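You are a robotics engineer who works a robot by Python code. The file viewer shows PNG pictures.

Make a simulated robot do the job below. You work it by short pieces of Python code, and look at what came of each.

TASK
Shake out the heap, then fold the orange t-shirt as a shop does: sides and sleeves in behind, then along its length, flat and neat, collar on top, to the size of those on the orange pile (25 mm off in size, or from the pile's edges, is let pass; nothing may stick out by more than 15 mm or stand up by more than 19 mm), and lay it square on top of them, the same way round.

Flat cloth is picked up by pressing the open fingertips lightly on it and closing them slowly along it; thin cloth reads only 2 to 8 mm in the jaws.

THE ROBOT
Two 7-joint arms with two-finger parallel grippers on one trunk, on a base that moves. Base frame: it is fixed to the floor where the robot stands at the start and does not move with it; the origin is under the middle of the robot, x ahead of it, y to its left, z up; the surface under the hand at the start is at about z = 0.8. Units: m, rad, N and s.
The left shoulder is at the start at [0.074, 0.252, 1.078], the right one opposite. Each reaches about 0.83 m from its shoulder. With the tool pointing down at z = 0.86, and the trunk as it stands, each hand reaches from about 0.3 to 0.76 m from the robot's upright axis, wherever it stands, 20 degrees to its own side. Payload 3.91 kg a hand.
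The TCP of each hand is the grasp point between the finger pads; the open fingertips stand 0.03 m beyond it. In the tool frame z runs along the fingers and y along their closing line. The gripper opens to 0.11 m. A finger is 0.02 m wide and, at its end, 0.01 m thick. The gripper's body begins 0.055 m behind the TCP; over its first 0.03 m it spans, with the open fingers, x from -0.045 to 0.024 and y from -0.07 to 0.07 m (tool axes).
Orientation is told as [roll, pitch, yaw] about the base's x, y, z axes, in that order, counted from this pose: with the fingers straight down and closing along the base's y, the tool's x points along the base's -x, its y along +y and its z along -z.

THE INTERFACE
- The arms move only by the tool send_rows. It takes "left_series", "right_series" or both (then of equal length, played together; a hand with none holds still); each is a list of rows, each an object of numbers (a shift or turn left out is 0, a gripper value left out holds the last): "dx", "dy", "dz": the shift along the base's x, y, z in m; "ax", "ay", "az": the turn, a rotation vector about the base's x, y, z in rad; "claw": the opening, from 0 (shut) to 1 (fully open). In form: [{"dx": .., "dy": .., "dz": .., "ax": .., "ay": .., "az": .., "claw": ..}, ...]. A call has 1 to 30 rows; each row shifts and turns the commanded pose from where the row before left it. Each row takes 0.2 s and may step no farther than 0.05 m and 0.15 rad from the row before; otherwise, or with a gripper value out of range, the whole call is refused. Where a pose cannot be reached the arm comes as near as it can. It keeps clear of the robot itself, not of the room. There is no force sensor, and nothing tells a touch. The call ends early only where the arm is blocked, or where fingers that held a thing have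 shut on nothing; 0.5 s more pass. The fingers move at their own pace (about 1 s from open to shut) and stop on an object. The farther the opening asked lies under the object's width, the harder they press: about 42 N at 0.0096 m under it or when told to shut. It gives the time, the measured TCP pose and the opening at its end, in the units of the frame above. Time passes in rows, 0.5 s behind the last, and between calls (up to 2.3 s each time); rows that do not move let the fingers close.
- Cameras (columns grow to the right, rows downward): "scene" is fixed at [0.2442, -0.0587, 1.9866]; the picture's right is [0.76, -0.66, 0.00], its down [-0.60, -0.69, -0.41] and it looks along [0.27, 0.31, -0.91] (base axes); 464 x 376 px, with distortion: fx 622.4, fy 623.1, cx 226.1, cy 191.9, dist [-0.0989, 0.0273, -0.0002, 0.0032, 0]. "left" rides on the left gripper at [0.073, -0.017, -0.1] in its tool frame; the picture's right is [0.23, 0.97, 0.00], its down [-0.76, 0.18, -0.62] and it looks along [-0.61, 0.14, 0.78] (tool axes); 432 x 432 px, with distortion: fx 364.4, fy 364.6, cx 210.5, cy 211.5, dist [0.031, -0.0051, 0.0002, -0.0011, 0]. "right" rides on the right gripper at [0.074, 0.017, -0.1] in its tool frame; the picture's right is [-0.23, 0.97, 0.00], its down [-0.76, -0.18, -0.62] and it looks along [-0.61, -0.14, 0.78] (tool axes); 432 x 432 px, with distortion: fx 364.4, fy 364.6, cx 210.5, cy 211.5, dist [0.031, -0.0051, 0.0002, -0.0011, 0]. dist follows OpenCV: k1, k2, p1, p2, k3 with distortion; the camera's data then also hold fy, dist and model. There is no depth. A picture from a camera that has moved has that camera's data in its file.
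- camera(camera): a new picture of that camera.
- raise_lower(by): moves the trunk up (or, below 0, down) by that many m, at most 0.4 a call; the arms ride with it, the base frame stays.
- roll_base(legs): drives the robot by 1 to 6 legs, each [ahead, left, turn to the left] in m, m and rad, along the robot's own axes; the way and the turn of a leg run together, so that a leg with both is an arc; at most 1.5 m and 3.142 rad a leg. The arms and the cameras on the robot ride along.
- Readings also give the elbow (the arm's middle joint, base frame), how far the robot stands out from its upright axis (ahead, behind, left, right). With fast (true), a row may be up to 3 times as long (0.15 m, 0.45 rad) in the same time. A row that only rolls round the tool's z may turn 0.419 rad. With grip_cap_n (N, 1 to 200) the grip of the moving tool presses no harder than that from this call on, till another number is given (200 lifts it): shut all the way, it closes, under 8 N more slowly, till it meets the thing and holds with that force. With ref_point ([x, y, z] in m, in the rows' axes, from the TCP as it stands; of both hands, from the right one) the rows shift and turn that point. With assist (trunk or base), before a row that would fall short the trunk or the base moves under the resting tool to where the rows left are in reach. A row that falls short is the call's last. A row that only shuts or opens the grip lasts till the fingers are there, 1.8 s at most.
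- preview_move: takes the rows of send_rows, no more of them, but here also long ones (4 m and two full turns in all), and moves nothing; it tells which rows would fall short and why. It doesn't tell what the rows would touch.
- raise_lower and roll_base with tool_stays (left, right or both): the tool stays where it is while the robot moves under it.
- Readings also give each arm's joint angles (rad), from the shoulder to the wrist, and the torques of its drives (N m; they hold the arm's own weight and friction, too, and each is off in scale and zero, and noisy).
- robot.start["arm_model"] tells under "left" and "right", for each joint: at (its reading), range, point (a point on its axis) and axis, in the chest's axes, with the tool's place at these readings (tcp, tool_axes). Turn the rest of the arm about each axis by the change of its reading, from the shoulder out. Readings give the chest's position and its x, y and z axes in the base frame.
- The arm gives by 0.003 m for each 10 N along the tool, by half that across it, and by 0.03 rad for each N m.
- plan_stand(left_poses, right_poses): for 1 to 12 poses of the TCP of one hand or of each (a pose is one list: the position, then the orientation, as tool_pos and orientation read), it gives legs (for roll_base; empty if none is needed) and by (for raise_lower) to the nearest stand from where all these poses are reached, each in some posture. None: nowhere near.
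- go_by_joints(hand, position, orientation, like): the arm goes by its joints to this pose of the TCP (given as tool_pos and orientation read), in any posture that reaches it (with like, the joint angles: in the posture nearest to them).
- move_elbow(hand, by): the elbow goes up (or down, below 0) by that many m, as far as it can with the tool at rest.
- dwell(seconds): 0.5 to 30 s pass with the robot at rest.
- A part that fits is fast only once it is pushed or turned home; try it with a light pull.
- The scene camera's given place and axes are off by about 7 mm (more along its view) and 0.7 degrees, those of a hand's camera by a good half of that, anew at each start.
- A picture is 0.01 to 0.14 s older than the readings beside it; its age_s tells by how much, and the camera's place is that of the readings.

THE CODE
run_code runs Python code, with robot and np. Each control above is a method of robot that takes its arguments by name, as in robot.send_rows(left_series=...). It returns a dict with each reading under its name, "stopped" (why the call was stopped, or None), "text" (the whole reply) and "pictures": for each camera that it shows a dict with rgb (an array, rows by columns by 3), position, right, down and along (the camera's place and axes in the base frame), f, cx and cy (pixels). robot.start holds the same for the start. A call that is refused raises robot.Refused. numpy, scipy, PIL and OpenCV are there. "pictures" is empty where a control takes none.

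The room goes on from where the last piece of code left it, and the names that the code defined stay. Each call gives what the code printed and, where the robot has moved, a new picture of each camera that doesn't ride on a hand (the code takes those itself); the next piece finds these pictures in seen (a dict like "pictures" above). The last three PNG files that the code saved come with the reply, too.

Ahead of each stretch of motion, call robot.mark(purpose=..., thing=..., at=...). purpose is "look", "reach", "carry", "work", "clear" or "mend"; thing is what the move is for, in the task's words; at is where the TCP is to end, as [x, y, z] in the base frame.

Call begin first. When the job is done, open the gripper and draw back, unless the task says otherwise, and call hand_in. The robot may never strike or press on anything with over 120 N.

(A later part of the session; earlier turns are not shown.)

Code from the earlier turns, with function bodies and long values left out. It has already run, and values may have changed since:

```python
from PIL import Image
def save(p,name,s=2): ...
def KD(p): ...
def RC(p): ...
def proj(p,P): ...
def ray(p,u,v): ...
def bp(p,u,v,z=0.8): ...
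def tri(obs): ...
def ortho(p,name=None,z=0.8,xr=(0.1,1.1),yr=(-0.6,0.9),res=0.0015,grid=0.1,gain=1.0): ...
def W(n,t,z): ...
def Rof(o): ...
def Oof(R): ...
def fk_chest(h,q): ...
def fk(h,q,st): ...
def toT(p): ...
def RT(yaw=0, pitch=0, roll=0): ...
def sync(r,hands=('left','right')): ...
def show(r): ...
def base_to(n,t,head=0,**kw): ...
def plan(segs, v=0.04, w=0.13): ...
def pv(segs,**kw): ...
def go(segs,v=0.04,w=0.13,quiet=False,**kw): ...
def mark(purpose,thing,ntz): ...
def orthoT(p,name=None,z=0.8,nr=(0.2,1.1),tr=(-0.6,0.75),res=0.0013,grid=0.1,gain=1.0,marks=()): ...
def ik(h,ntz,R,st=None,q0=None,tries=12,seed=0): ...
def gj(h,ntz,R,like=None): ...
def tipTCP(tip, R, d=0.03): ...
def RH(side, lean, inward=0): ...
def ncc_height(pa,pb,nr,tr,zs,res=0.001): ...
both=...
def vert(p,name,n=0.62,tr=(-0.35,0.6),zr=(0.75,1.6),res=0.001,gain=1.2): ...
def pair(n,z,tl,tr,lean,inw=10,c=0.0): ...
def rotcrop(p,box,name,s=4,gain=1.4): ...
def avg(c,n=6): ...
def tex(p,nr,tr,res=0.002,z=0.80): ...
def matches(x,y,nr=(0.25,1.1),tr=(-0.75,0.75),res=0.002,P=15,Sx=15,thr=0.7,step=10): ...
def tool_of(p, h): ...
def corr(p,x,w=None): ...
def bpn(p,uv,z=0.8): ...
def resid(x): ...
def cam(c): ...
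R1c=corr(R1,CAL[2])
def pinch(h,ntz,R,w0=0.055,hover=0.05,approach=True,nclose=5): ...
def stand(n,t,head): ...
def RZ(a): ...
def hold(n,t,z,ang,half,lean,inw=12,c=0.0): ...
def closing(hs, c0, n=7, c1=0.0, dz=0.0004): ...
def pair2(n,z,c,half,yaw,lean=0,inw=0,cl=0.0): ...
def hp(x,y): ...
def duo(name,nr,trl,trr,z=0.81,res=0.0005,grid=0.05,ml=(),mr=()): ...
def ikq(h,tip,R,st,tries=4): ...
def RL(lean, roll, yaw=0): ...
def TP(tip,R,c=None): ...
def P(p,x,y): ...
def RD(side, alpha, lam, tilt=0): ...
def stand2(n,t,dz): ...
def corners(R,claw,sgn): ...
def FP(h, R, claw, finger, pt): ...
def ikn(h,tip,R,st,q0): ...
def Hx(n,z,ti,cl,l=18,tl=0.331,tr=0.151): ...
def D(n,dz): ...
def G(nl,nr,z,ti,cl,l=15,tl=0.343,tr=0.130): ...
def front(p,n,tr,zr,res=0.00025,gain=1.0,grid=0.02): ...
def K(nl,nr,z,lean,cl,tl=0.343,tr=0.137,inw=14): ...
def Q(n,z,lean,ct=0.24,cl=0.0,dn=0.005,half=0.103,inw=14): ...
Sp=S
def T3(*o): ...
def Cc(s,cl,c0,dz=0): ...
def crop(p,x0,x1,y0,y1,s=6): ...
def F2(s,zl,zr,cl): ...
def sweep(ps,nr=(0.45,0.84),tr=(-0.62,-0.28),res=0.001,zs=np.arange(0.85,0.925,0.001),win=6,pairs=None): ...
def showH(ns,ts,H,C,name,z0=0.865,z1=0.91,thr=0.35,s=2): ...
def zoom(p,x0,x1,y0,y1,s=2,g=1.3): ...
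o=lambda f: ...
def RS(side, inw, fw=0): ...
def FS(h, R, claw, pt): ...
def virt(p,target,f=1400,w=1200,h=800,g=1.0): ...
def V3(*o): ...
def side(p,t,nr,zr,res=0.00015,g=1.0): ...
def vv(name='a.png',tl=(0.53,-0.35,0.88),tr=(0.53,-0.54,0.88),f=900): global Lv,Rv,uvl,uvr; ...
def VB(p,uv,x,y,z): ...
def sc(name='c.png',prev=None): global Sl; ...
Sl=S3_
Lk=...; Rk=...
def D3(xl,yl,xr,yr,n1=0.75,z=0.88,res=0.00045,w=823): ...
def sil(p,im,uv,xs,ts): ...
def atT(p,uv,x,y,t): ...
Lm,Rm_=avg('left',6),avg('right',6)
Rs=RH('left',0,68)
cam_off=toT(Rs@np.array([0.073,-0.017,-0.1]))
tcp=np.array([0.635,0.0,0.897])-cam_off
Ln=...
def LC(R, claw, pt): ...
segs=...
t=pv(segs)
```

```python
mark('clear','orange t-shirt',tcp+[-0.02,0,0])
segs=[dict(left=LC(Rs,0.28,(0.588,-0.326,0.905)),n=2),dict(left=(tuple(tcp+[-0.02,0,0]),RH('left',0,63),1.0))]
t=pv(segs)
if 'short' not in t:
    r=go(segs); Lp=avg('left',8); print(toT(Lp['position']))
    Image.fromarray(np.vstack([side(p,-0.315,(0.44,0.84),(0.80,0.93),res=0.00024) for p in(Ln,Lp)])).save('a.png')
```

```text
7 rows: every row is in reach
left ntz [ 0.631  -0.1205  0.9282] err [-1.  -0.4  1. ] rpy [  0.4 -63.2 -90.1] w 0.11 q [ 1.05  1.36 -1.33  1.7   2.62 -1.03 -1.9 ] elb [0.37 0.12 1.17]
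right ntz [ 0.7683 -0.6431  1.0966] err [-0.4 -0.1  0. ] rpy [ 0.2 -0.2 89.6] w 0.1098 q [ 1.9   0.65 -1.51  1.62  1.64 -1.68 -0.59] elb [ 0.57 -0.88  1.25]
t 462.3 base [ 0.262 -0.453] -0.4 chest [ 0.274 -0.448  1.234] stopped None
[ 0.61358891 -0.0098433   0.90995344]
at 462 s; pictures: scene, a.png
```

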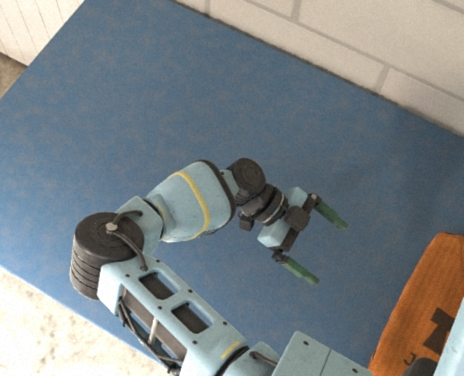

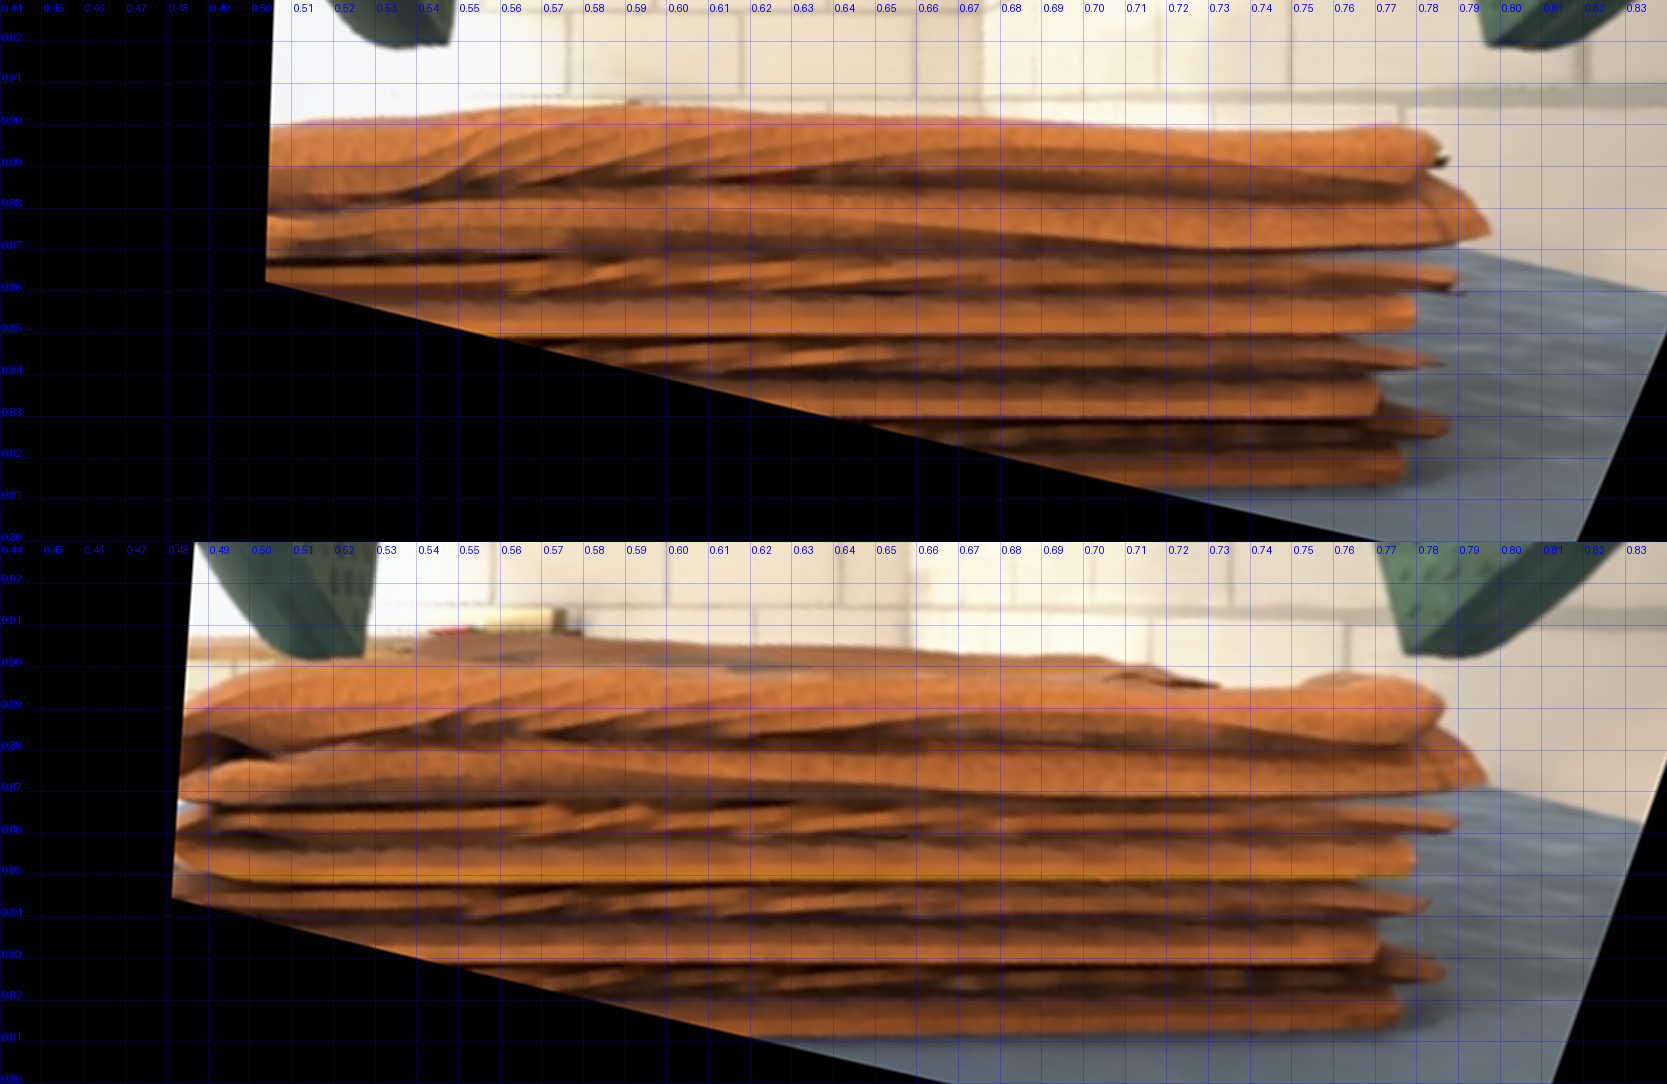

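```python
Sq=avg('scene',6)
ims=[]
for p,z in((Sp,0.852),(Sl,0.878),(Sq,0.878)):
    orthoT(p,'_a.jpg',z=z,nr=(0.45,0.85),tr=(-0.43,-0.27),res=0.0004,grid=0.02,gain=1.2); ims.append(o('_a.jpg'))
Image.fromarray(np.hstack(ims)).save('c.png')
Rq=avg('right',6); ims=[]
for p in(Rm_,Rq):
    orthoT(p,'_a.jpg',z=0.878,nr=(0.58,0.84),tr=(-0.63,-0.38),res=0.0004,grid=0.02,gain=1.6); ims.append(o('_a.jpg'))
Image.fromarray(np.hstack(ims)).save('d.png')
```

```text
at 462 s; pictures: c.png, d.png
```

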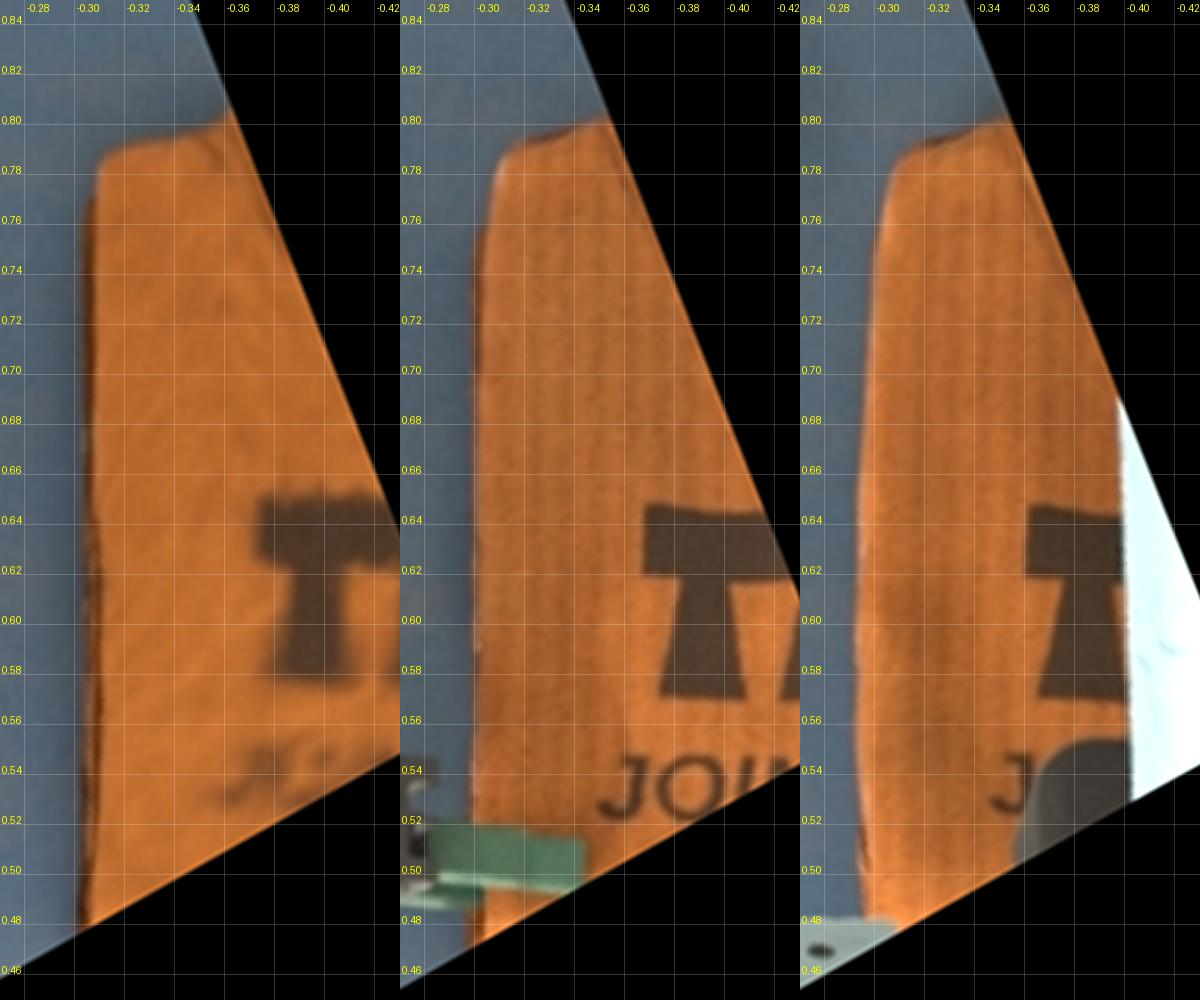

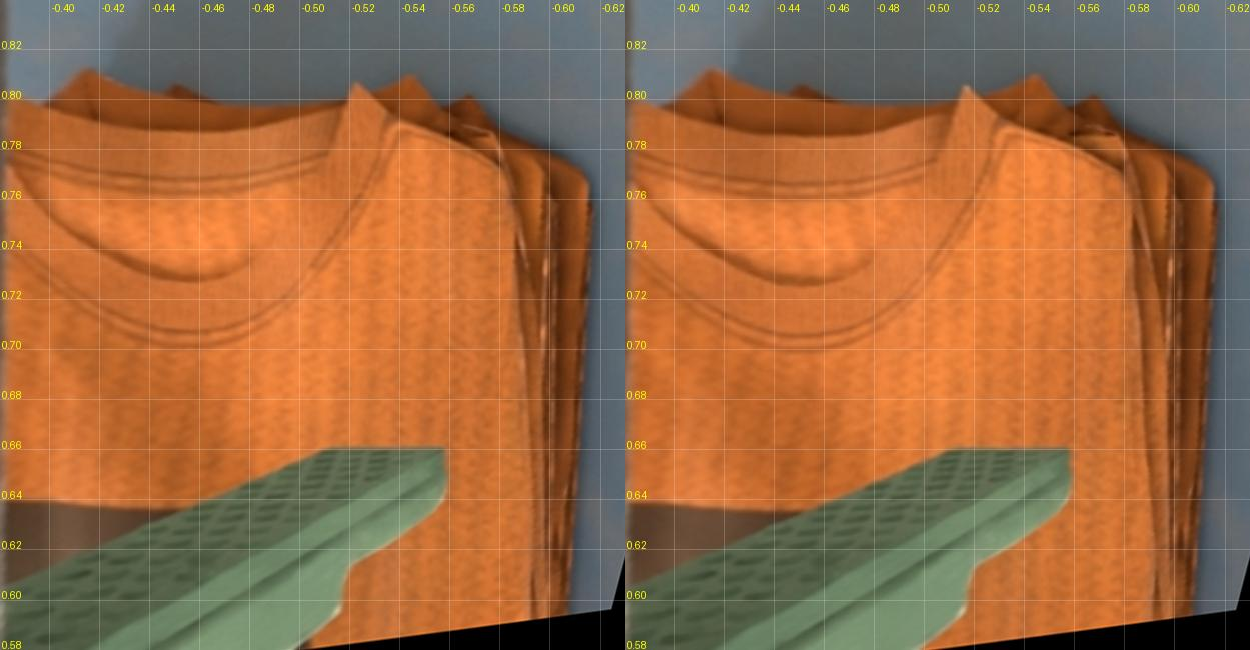

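```python
Rt=RH('right',0,62)
print(toT(Rt[:,0]),toT(Rt[:,2]))
mark('work','orange t-shirt, right edge',LC(Rt,0.32,(0.545,-0.562,0.869))[0])
segs=[dict(right=LC(Rt,0.32,(0.545,-0.552,0.925))),
      dict(right=LC(Rt,0.32,(0.545,-0.555,0.869)),n=3),
      dict(right=LC(Rt,0.32,(0.545,-0.561,0.869)),n=3)]
t=pv(segs)
if 'short' not in t:
    r=go(segs); Sr=avg('scene',6); ims=[]
    for p,z in((Sp,0.852),(Sq,0.878),(Sr,0.878)):
        orthoT(p,'_a.jpg',z=z,nr=(0.45,0.85),tr=(-0.43,-0.27),res=0.0004,grid=0.02,gain=1.2); ims.append(o('_a.jpg'))
    Image.fromarray(np.hstack(ims)).save('c.png')
```

```text
[-1.19848017e-16 -4.69471563e-01 -8.82947593e-01] [ 1.44103590e-16  8.82947593e-01 -4.69471563e-01]
15 rows: every row is in reach
left ntz [ 0.6309 -0.1208  0.9281] err [-1.1 -0.7  0.9] rpy [  0.3 -63.2 -90. ] w 0.11 q [ 1.05  1.36 -1.33  1.7   2.62 -1.03 -1.9 ] elb [0.37 0.12 1.17]
right ntz [ 0.5434 -0.5829  0.8917] err [-1.6 -0.1 -0.2] rpy [  0.1 -62.   90.1] w 0.0352 q [ 0.92  1.14 -1.42  2.15  2.02 -0.46 -1.35] elb [ 0.39 -0.99  1.1 ]
t 466.4 base [ 0.262 -0.453] -0.4 chest [ 0.274 -0.448  1.234] stopped None
at 467 s; pictures: scene, c.png
```

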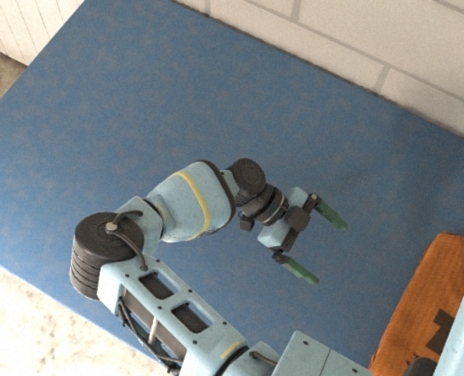

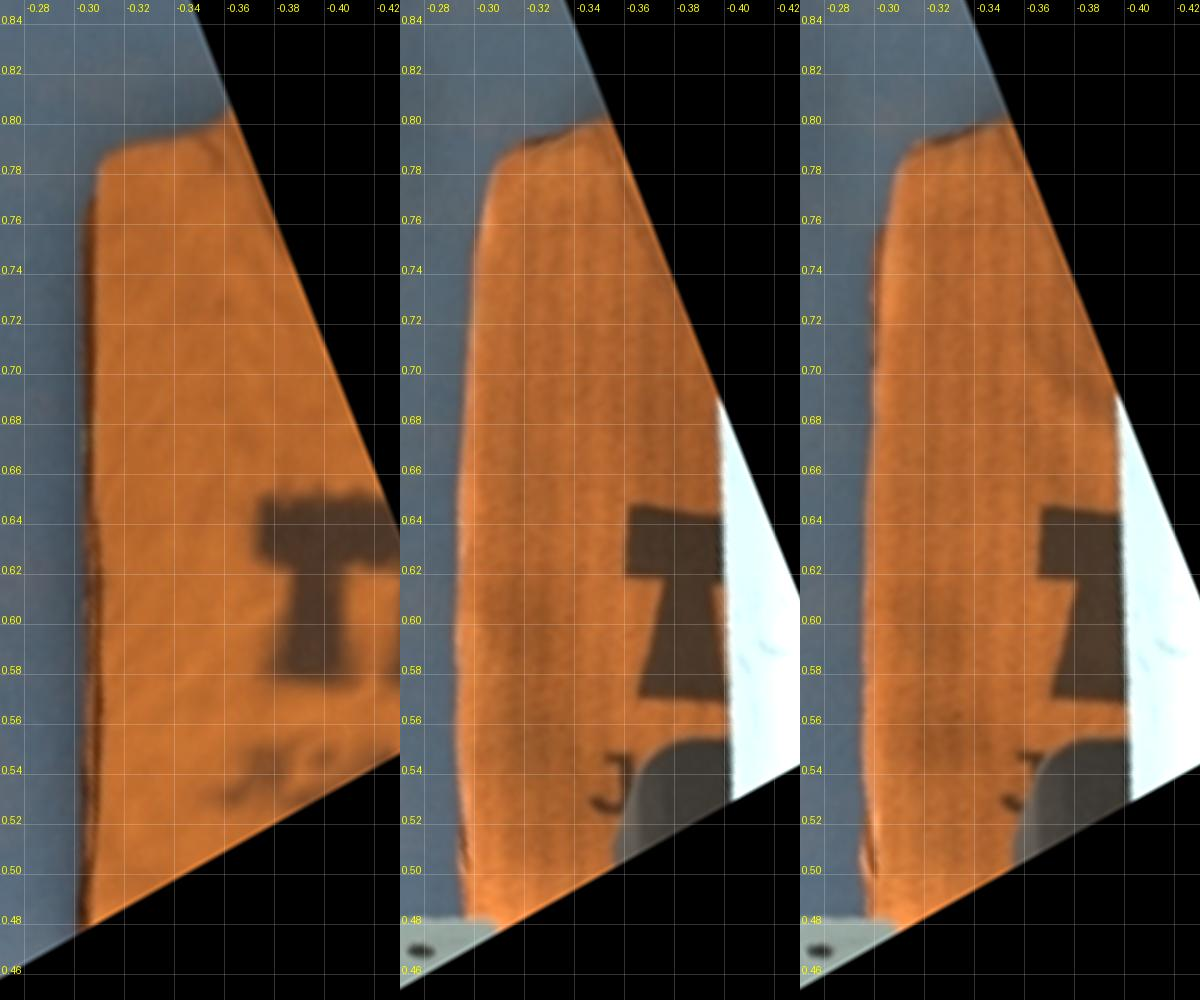

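```python
mark('clear','orange t-shirt',(0.60,-0.64,1.09))
q=Q(0.60,1.06,0,ct=-0.447,cl=1.0,half=0.19,inw=0)
segs=[dict(right=LC(Rt,0.32,(0.545,-0.563,0.905)),n=2),dict(right=q['right'])]
t=pv(segs)
if 'short' not in t:
    r=go(segs); Lr=avg('left',8); Rr2=avg('right',6)
    Image.fromarray(np.vstack([side(p,-0.315,(0.46,0.82),(0.84,0.93),res=0.00021) for p in(Lp,Lr)])).save('a.png')
    ims=[]
    for p in(Rk,Rr2):
        orthoT(p,'_a.jpg',z=0.878,nr=(0.44,0.82),tr=(-0.63,-0.38),res=0.0004,grid=0.02,gain=1.6); ims.append(o('_a.jpg'))
    Image.fromarray(np.hstack(ims)).save('d.png')
```

```text
11 rows: every row is in reach
left ntz [ 0.6309 -0.1208  0.9282] err [-1.1 -0.7  1. ] rpy [  0.3 -63.2 -90. ] w 0.11 q [ 1.05  1.36 -1.33  1.7   2.62 -1.03 -1.89] elb [0.37 0.12 1.17]
right ntz [ 0.5964 -0.6378  1.0867] err [-1.1 -0.8 -0.8] rpy [ 0.1 -0.1 89.9] w 0.1098 q [ 1.84  0.87 -1.41  2.31  1.69 -1.69 -0.13] elb [ 0.53 -0.94  1.24]
t 469.8 base [ 0.262 -0.453] -0.4 chest [ 0.274 -0.448  1.233] stopped None
at 470 s; pictures: scene, a.png, d.png
```

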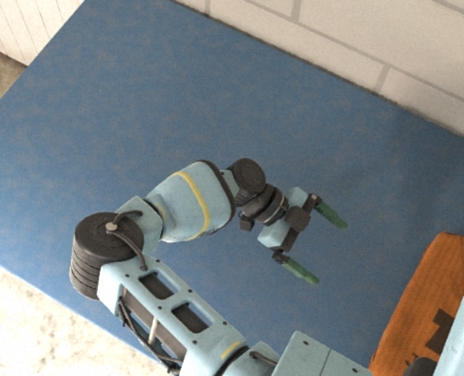

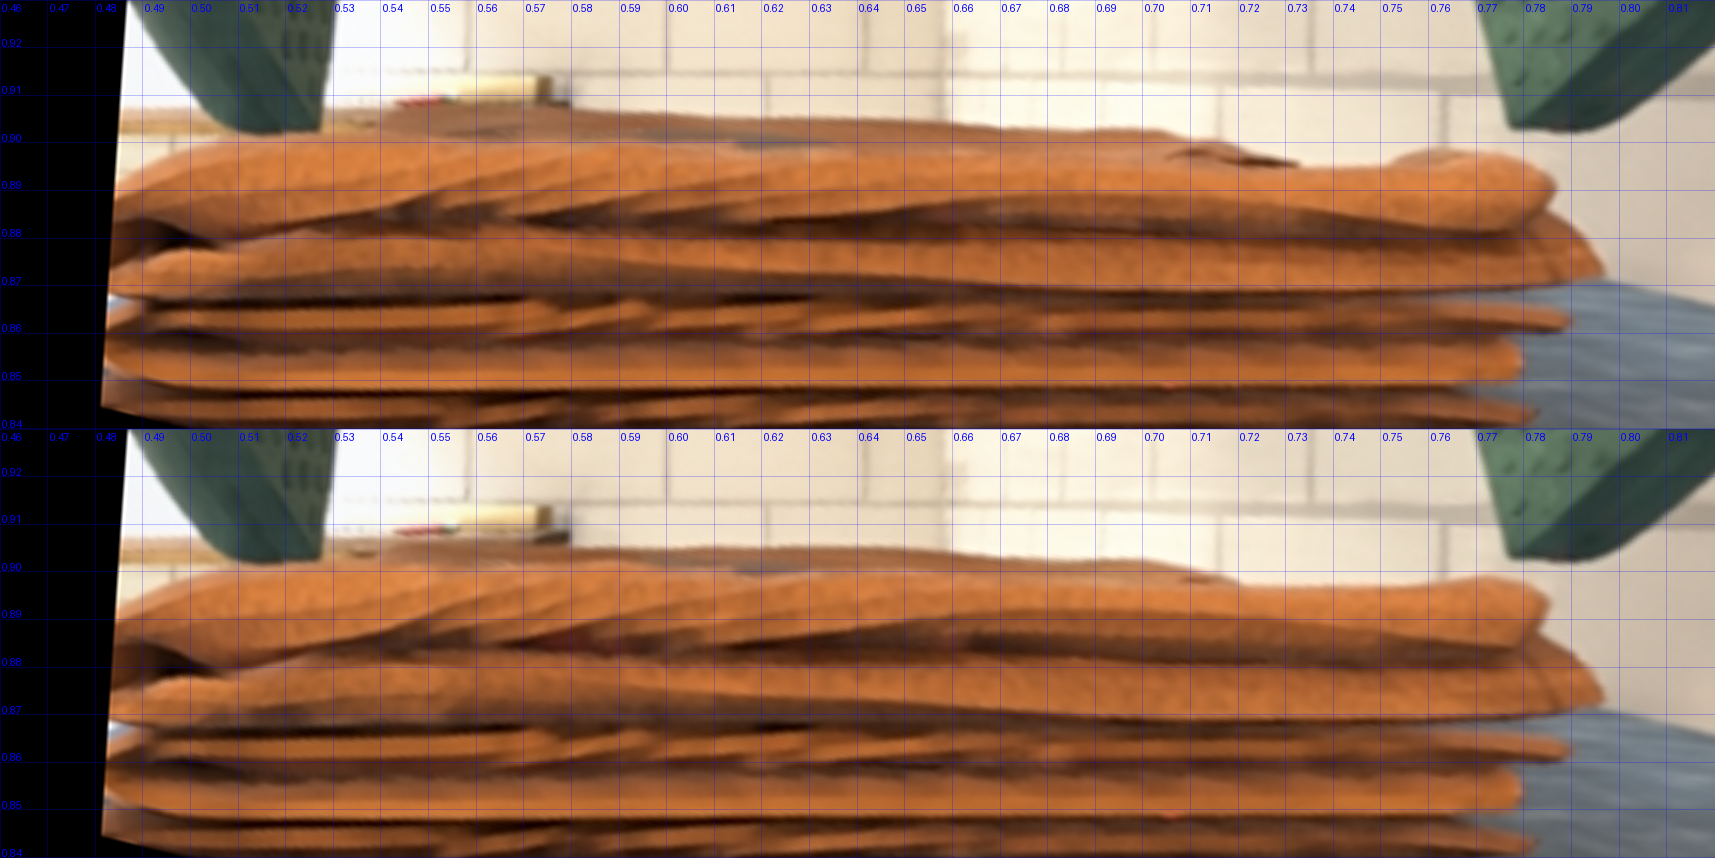

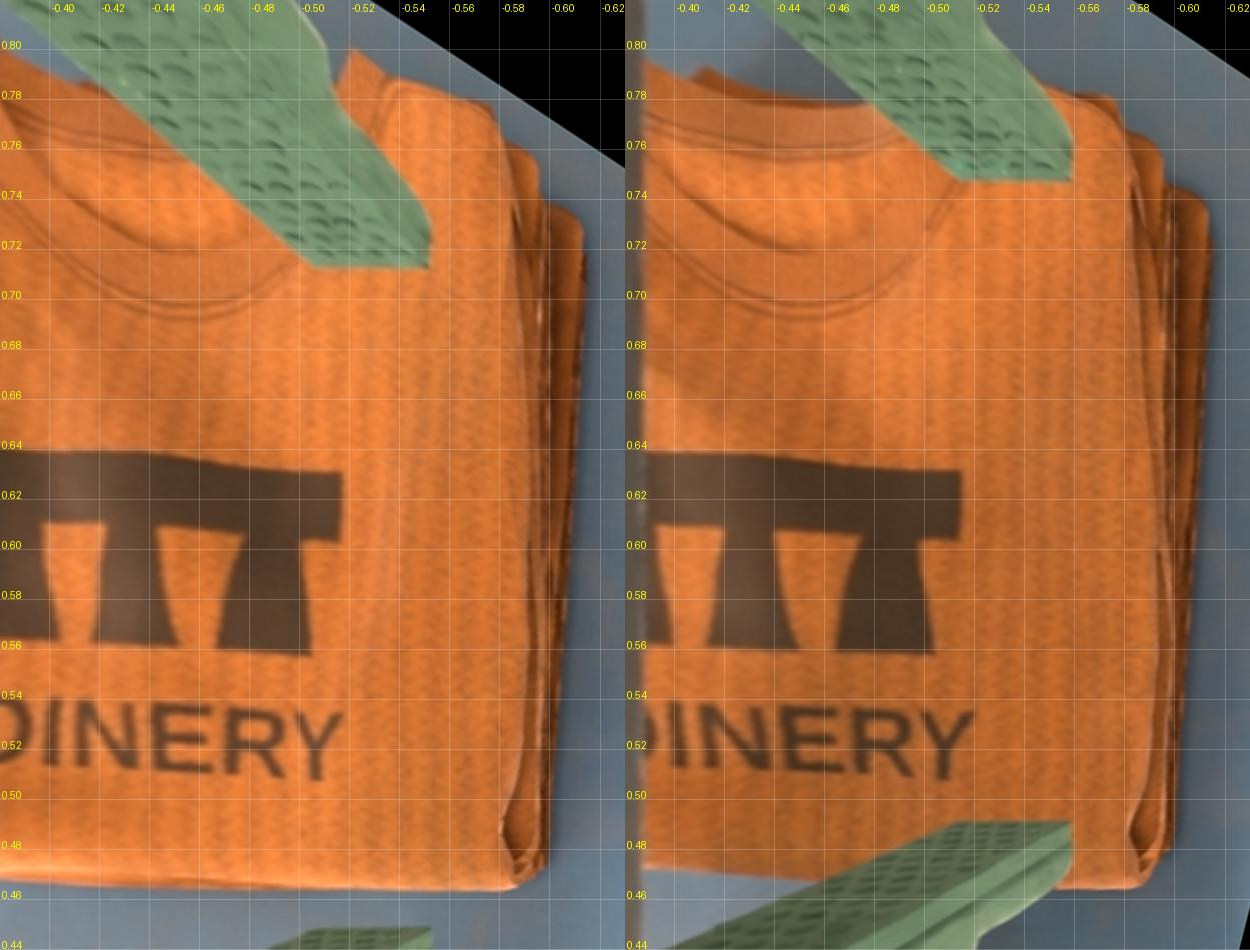

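```python
R0r=RT(0,0,0)
mark('clear','orange t-shirt',(0.465,-0.43,1.18))
segs=[dict(left=((0.725,-0.20,1.15),R0r,1.0),right=((0.725,-0.435,1.18),R0r,1.0))]
t=pv(segs)
if 'short' not in t:
    r=go(segs,quiet=True)
    if not r['bad']:
        r=base_to(0.0,-0.448,0)
        Ls,Rs_=avg('left',6),avg('right',6); print(toT(Ls['position']),toT(Rs_['position']))
        ims=[]
        for p,z in((R1c,0.849),(Rs_,0.877)):
            orthoT(p,'_a.jpg',z=z,nr=(0.43,0.85),tr=(-0.63,-0.27),res=0.00045,grid=0.02,gain=1.4); ims.append(o('_a.jpg'))
        Image.fromarray(np.hstack(ims)).save('d.png'); both('h.png')
```

```text
15 rows: every row is in reach
left ntz [ 0.4585 -0.1903  1.1512] err [0. 0. 0.] rpy [0.1 0.  0.8] w 0.11 q [ 1.93  0.84 -1.36  1.81  1.7  -1.83  1.  ] elb [0.27 0.04 1.26]
right ntz [ 0.4619 -0.4243  1.1794] err [0. 0. 0.] rpy [-0.1  0.   0.6] w 0.1098 q [ 2.07  0.13 -1.47  1.41  1.79 -1.74  1.3 ] elb [ 0.36 -0.71  1.31]
t 475.9 base [ 0.002 -0.439] 0.6 chest [ 0.012 -0.443  1.233] stopped None
[ 0.39146388 -0.20731034  1.24204784] [ 0.38531089 -0.40704662  1.28405755]
at 476 s; pictures: scene, d.png, h.png
```

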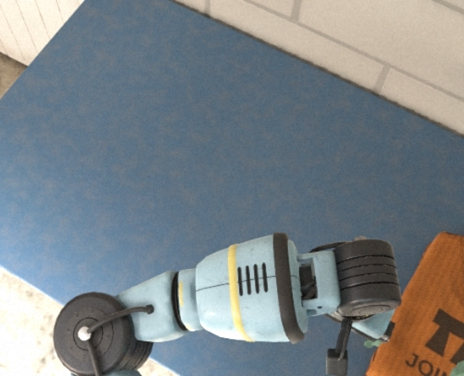

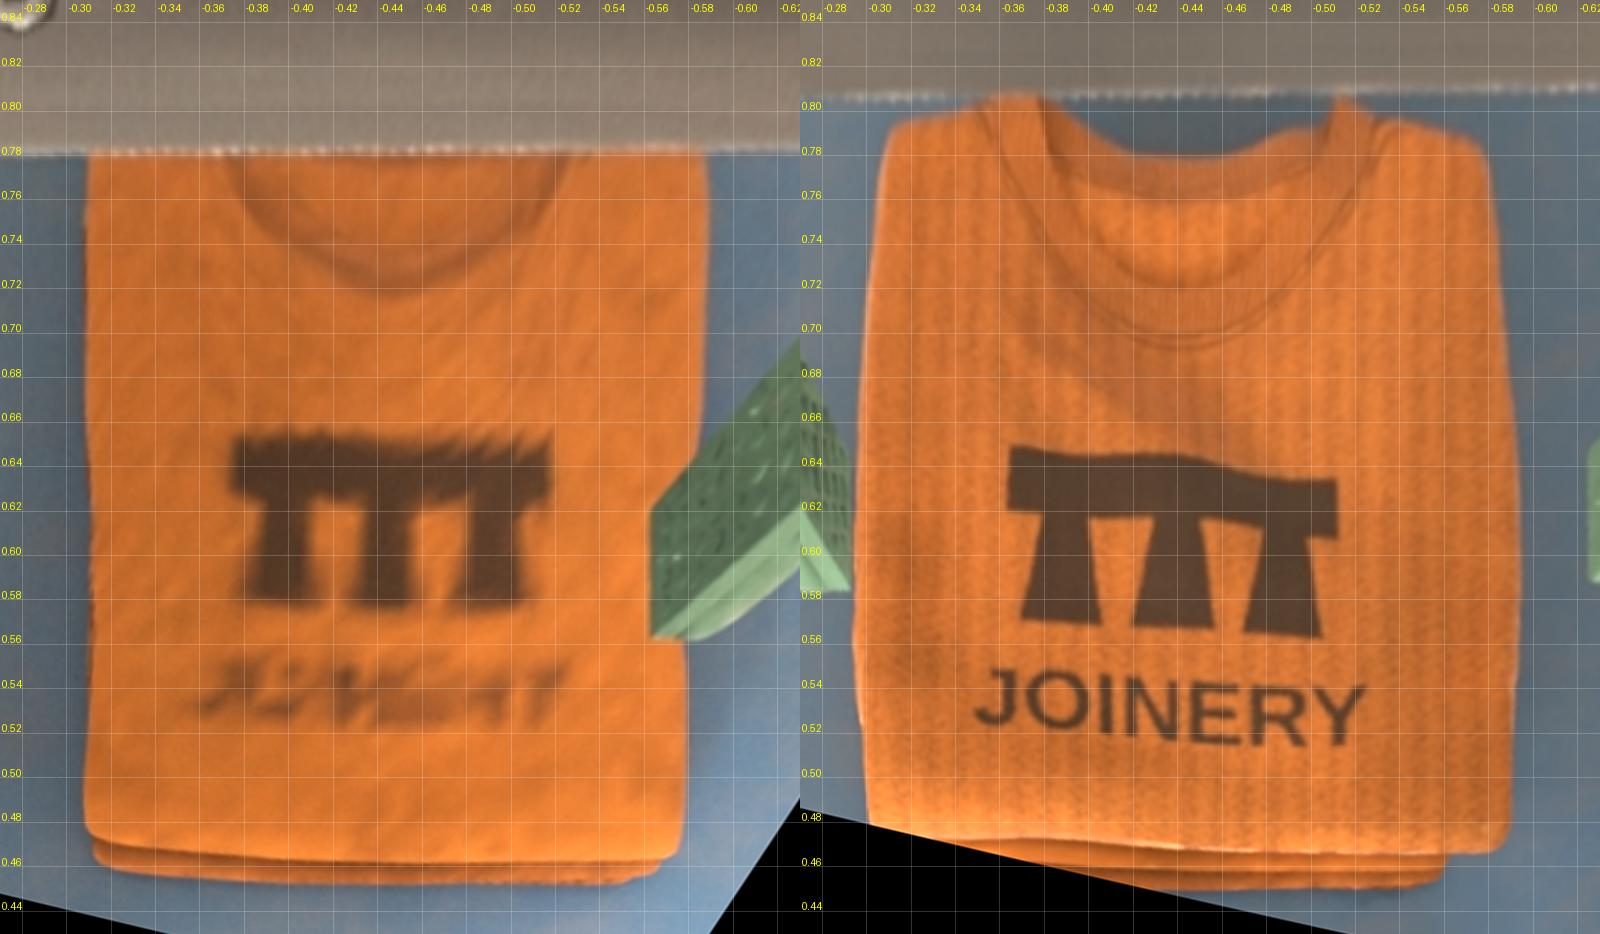

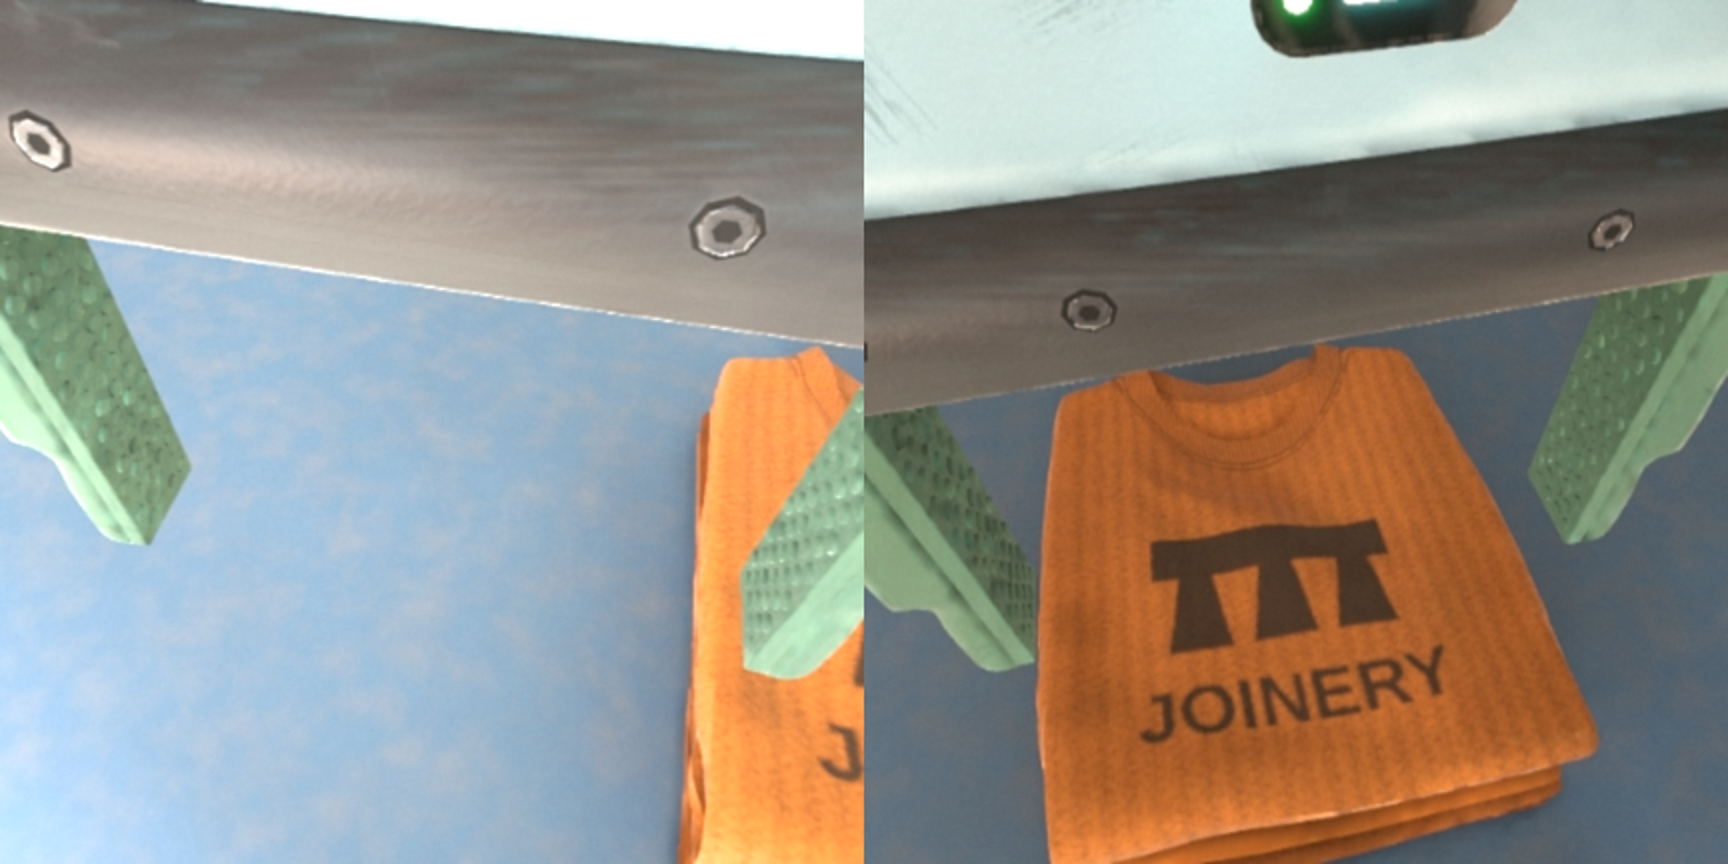

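Request:
hand_in()

```text
Handed in.
```

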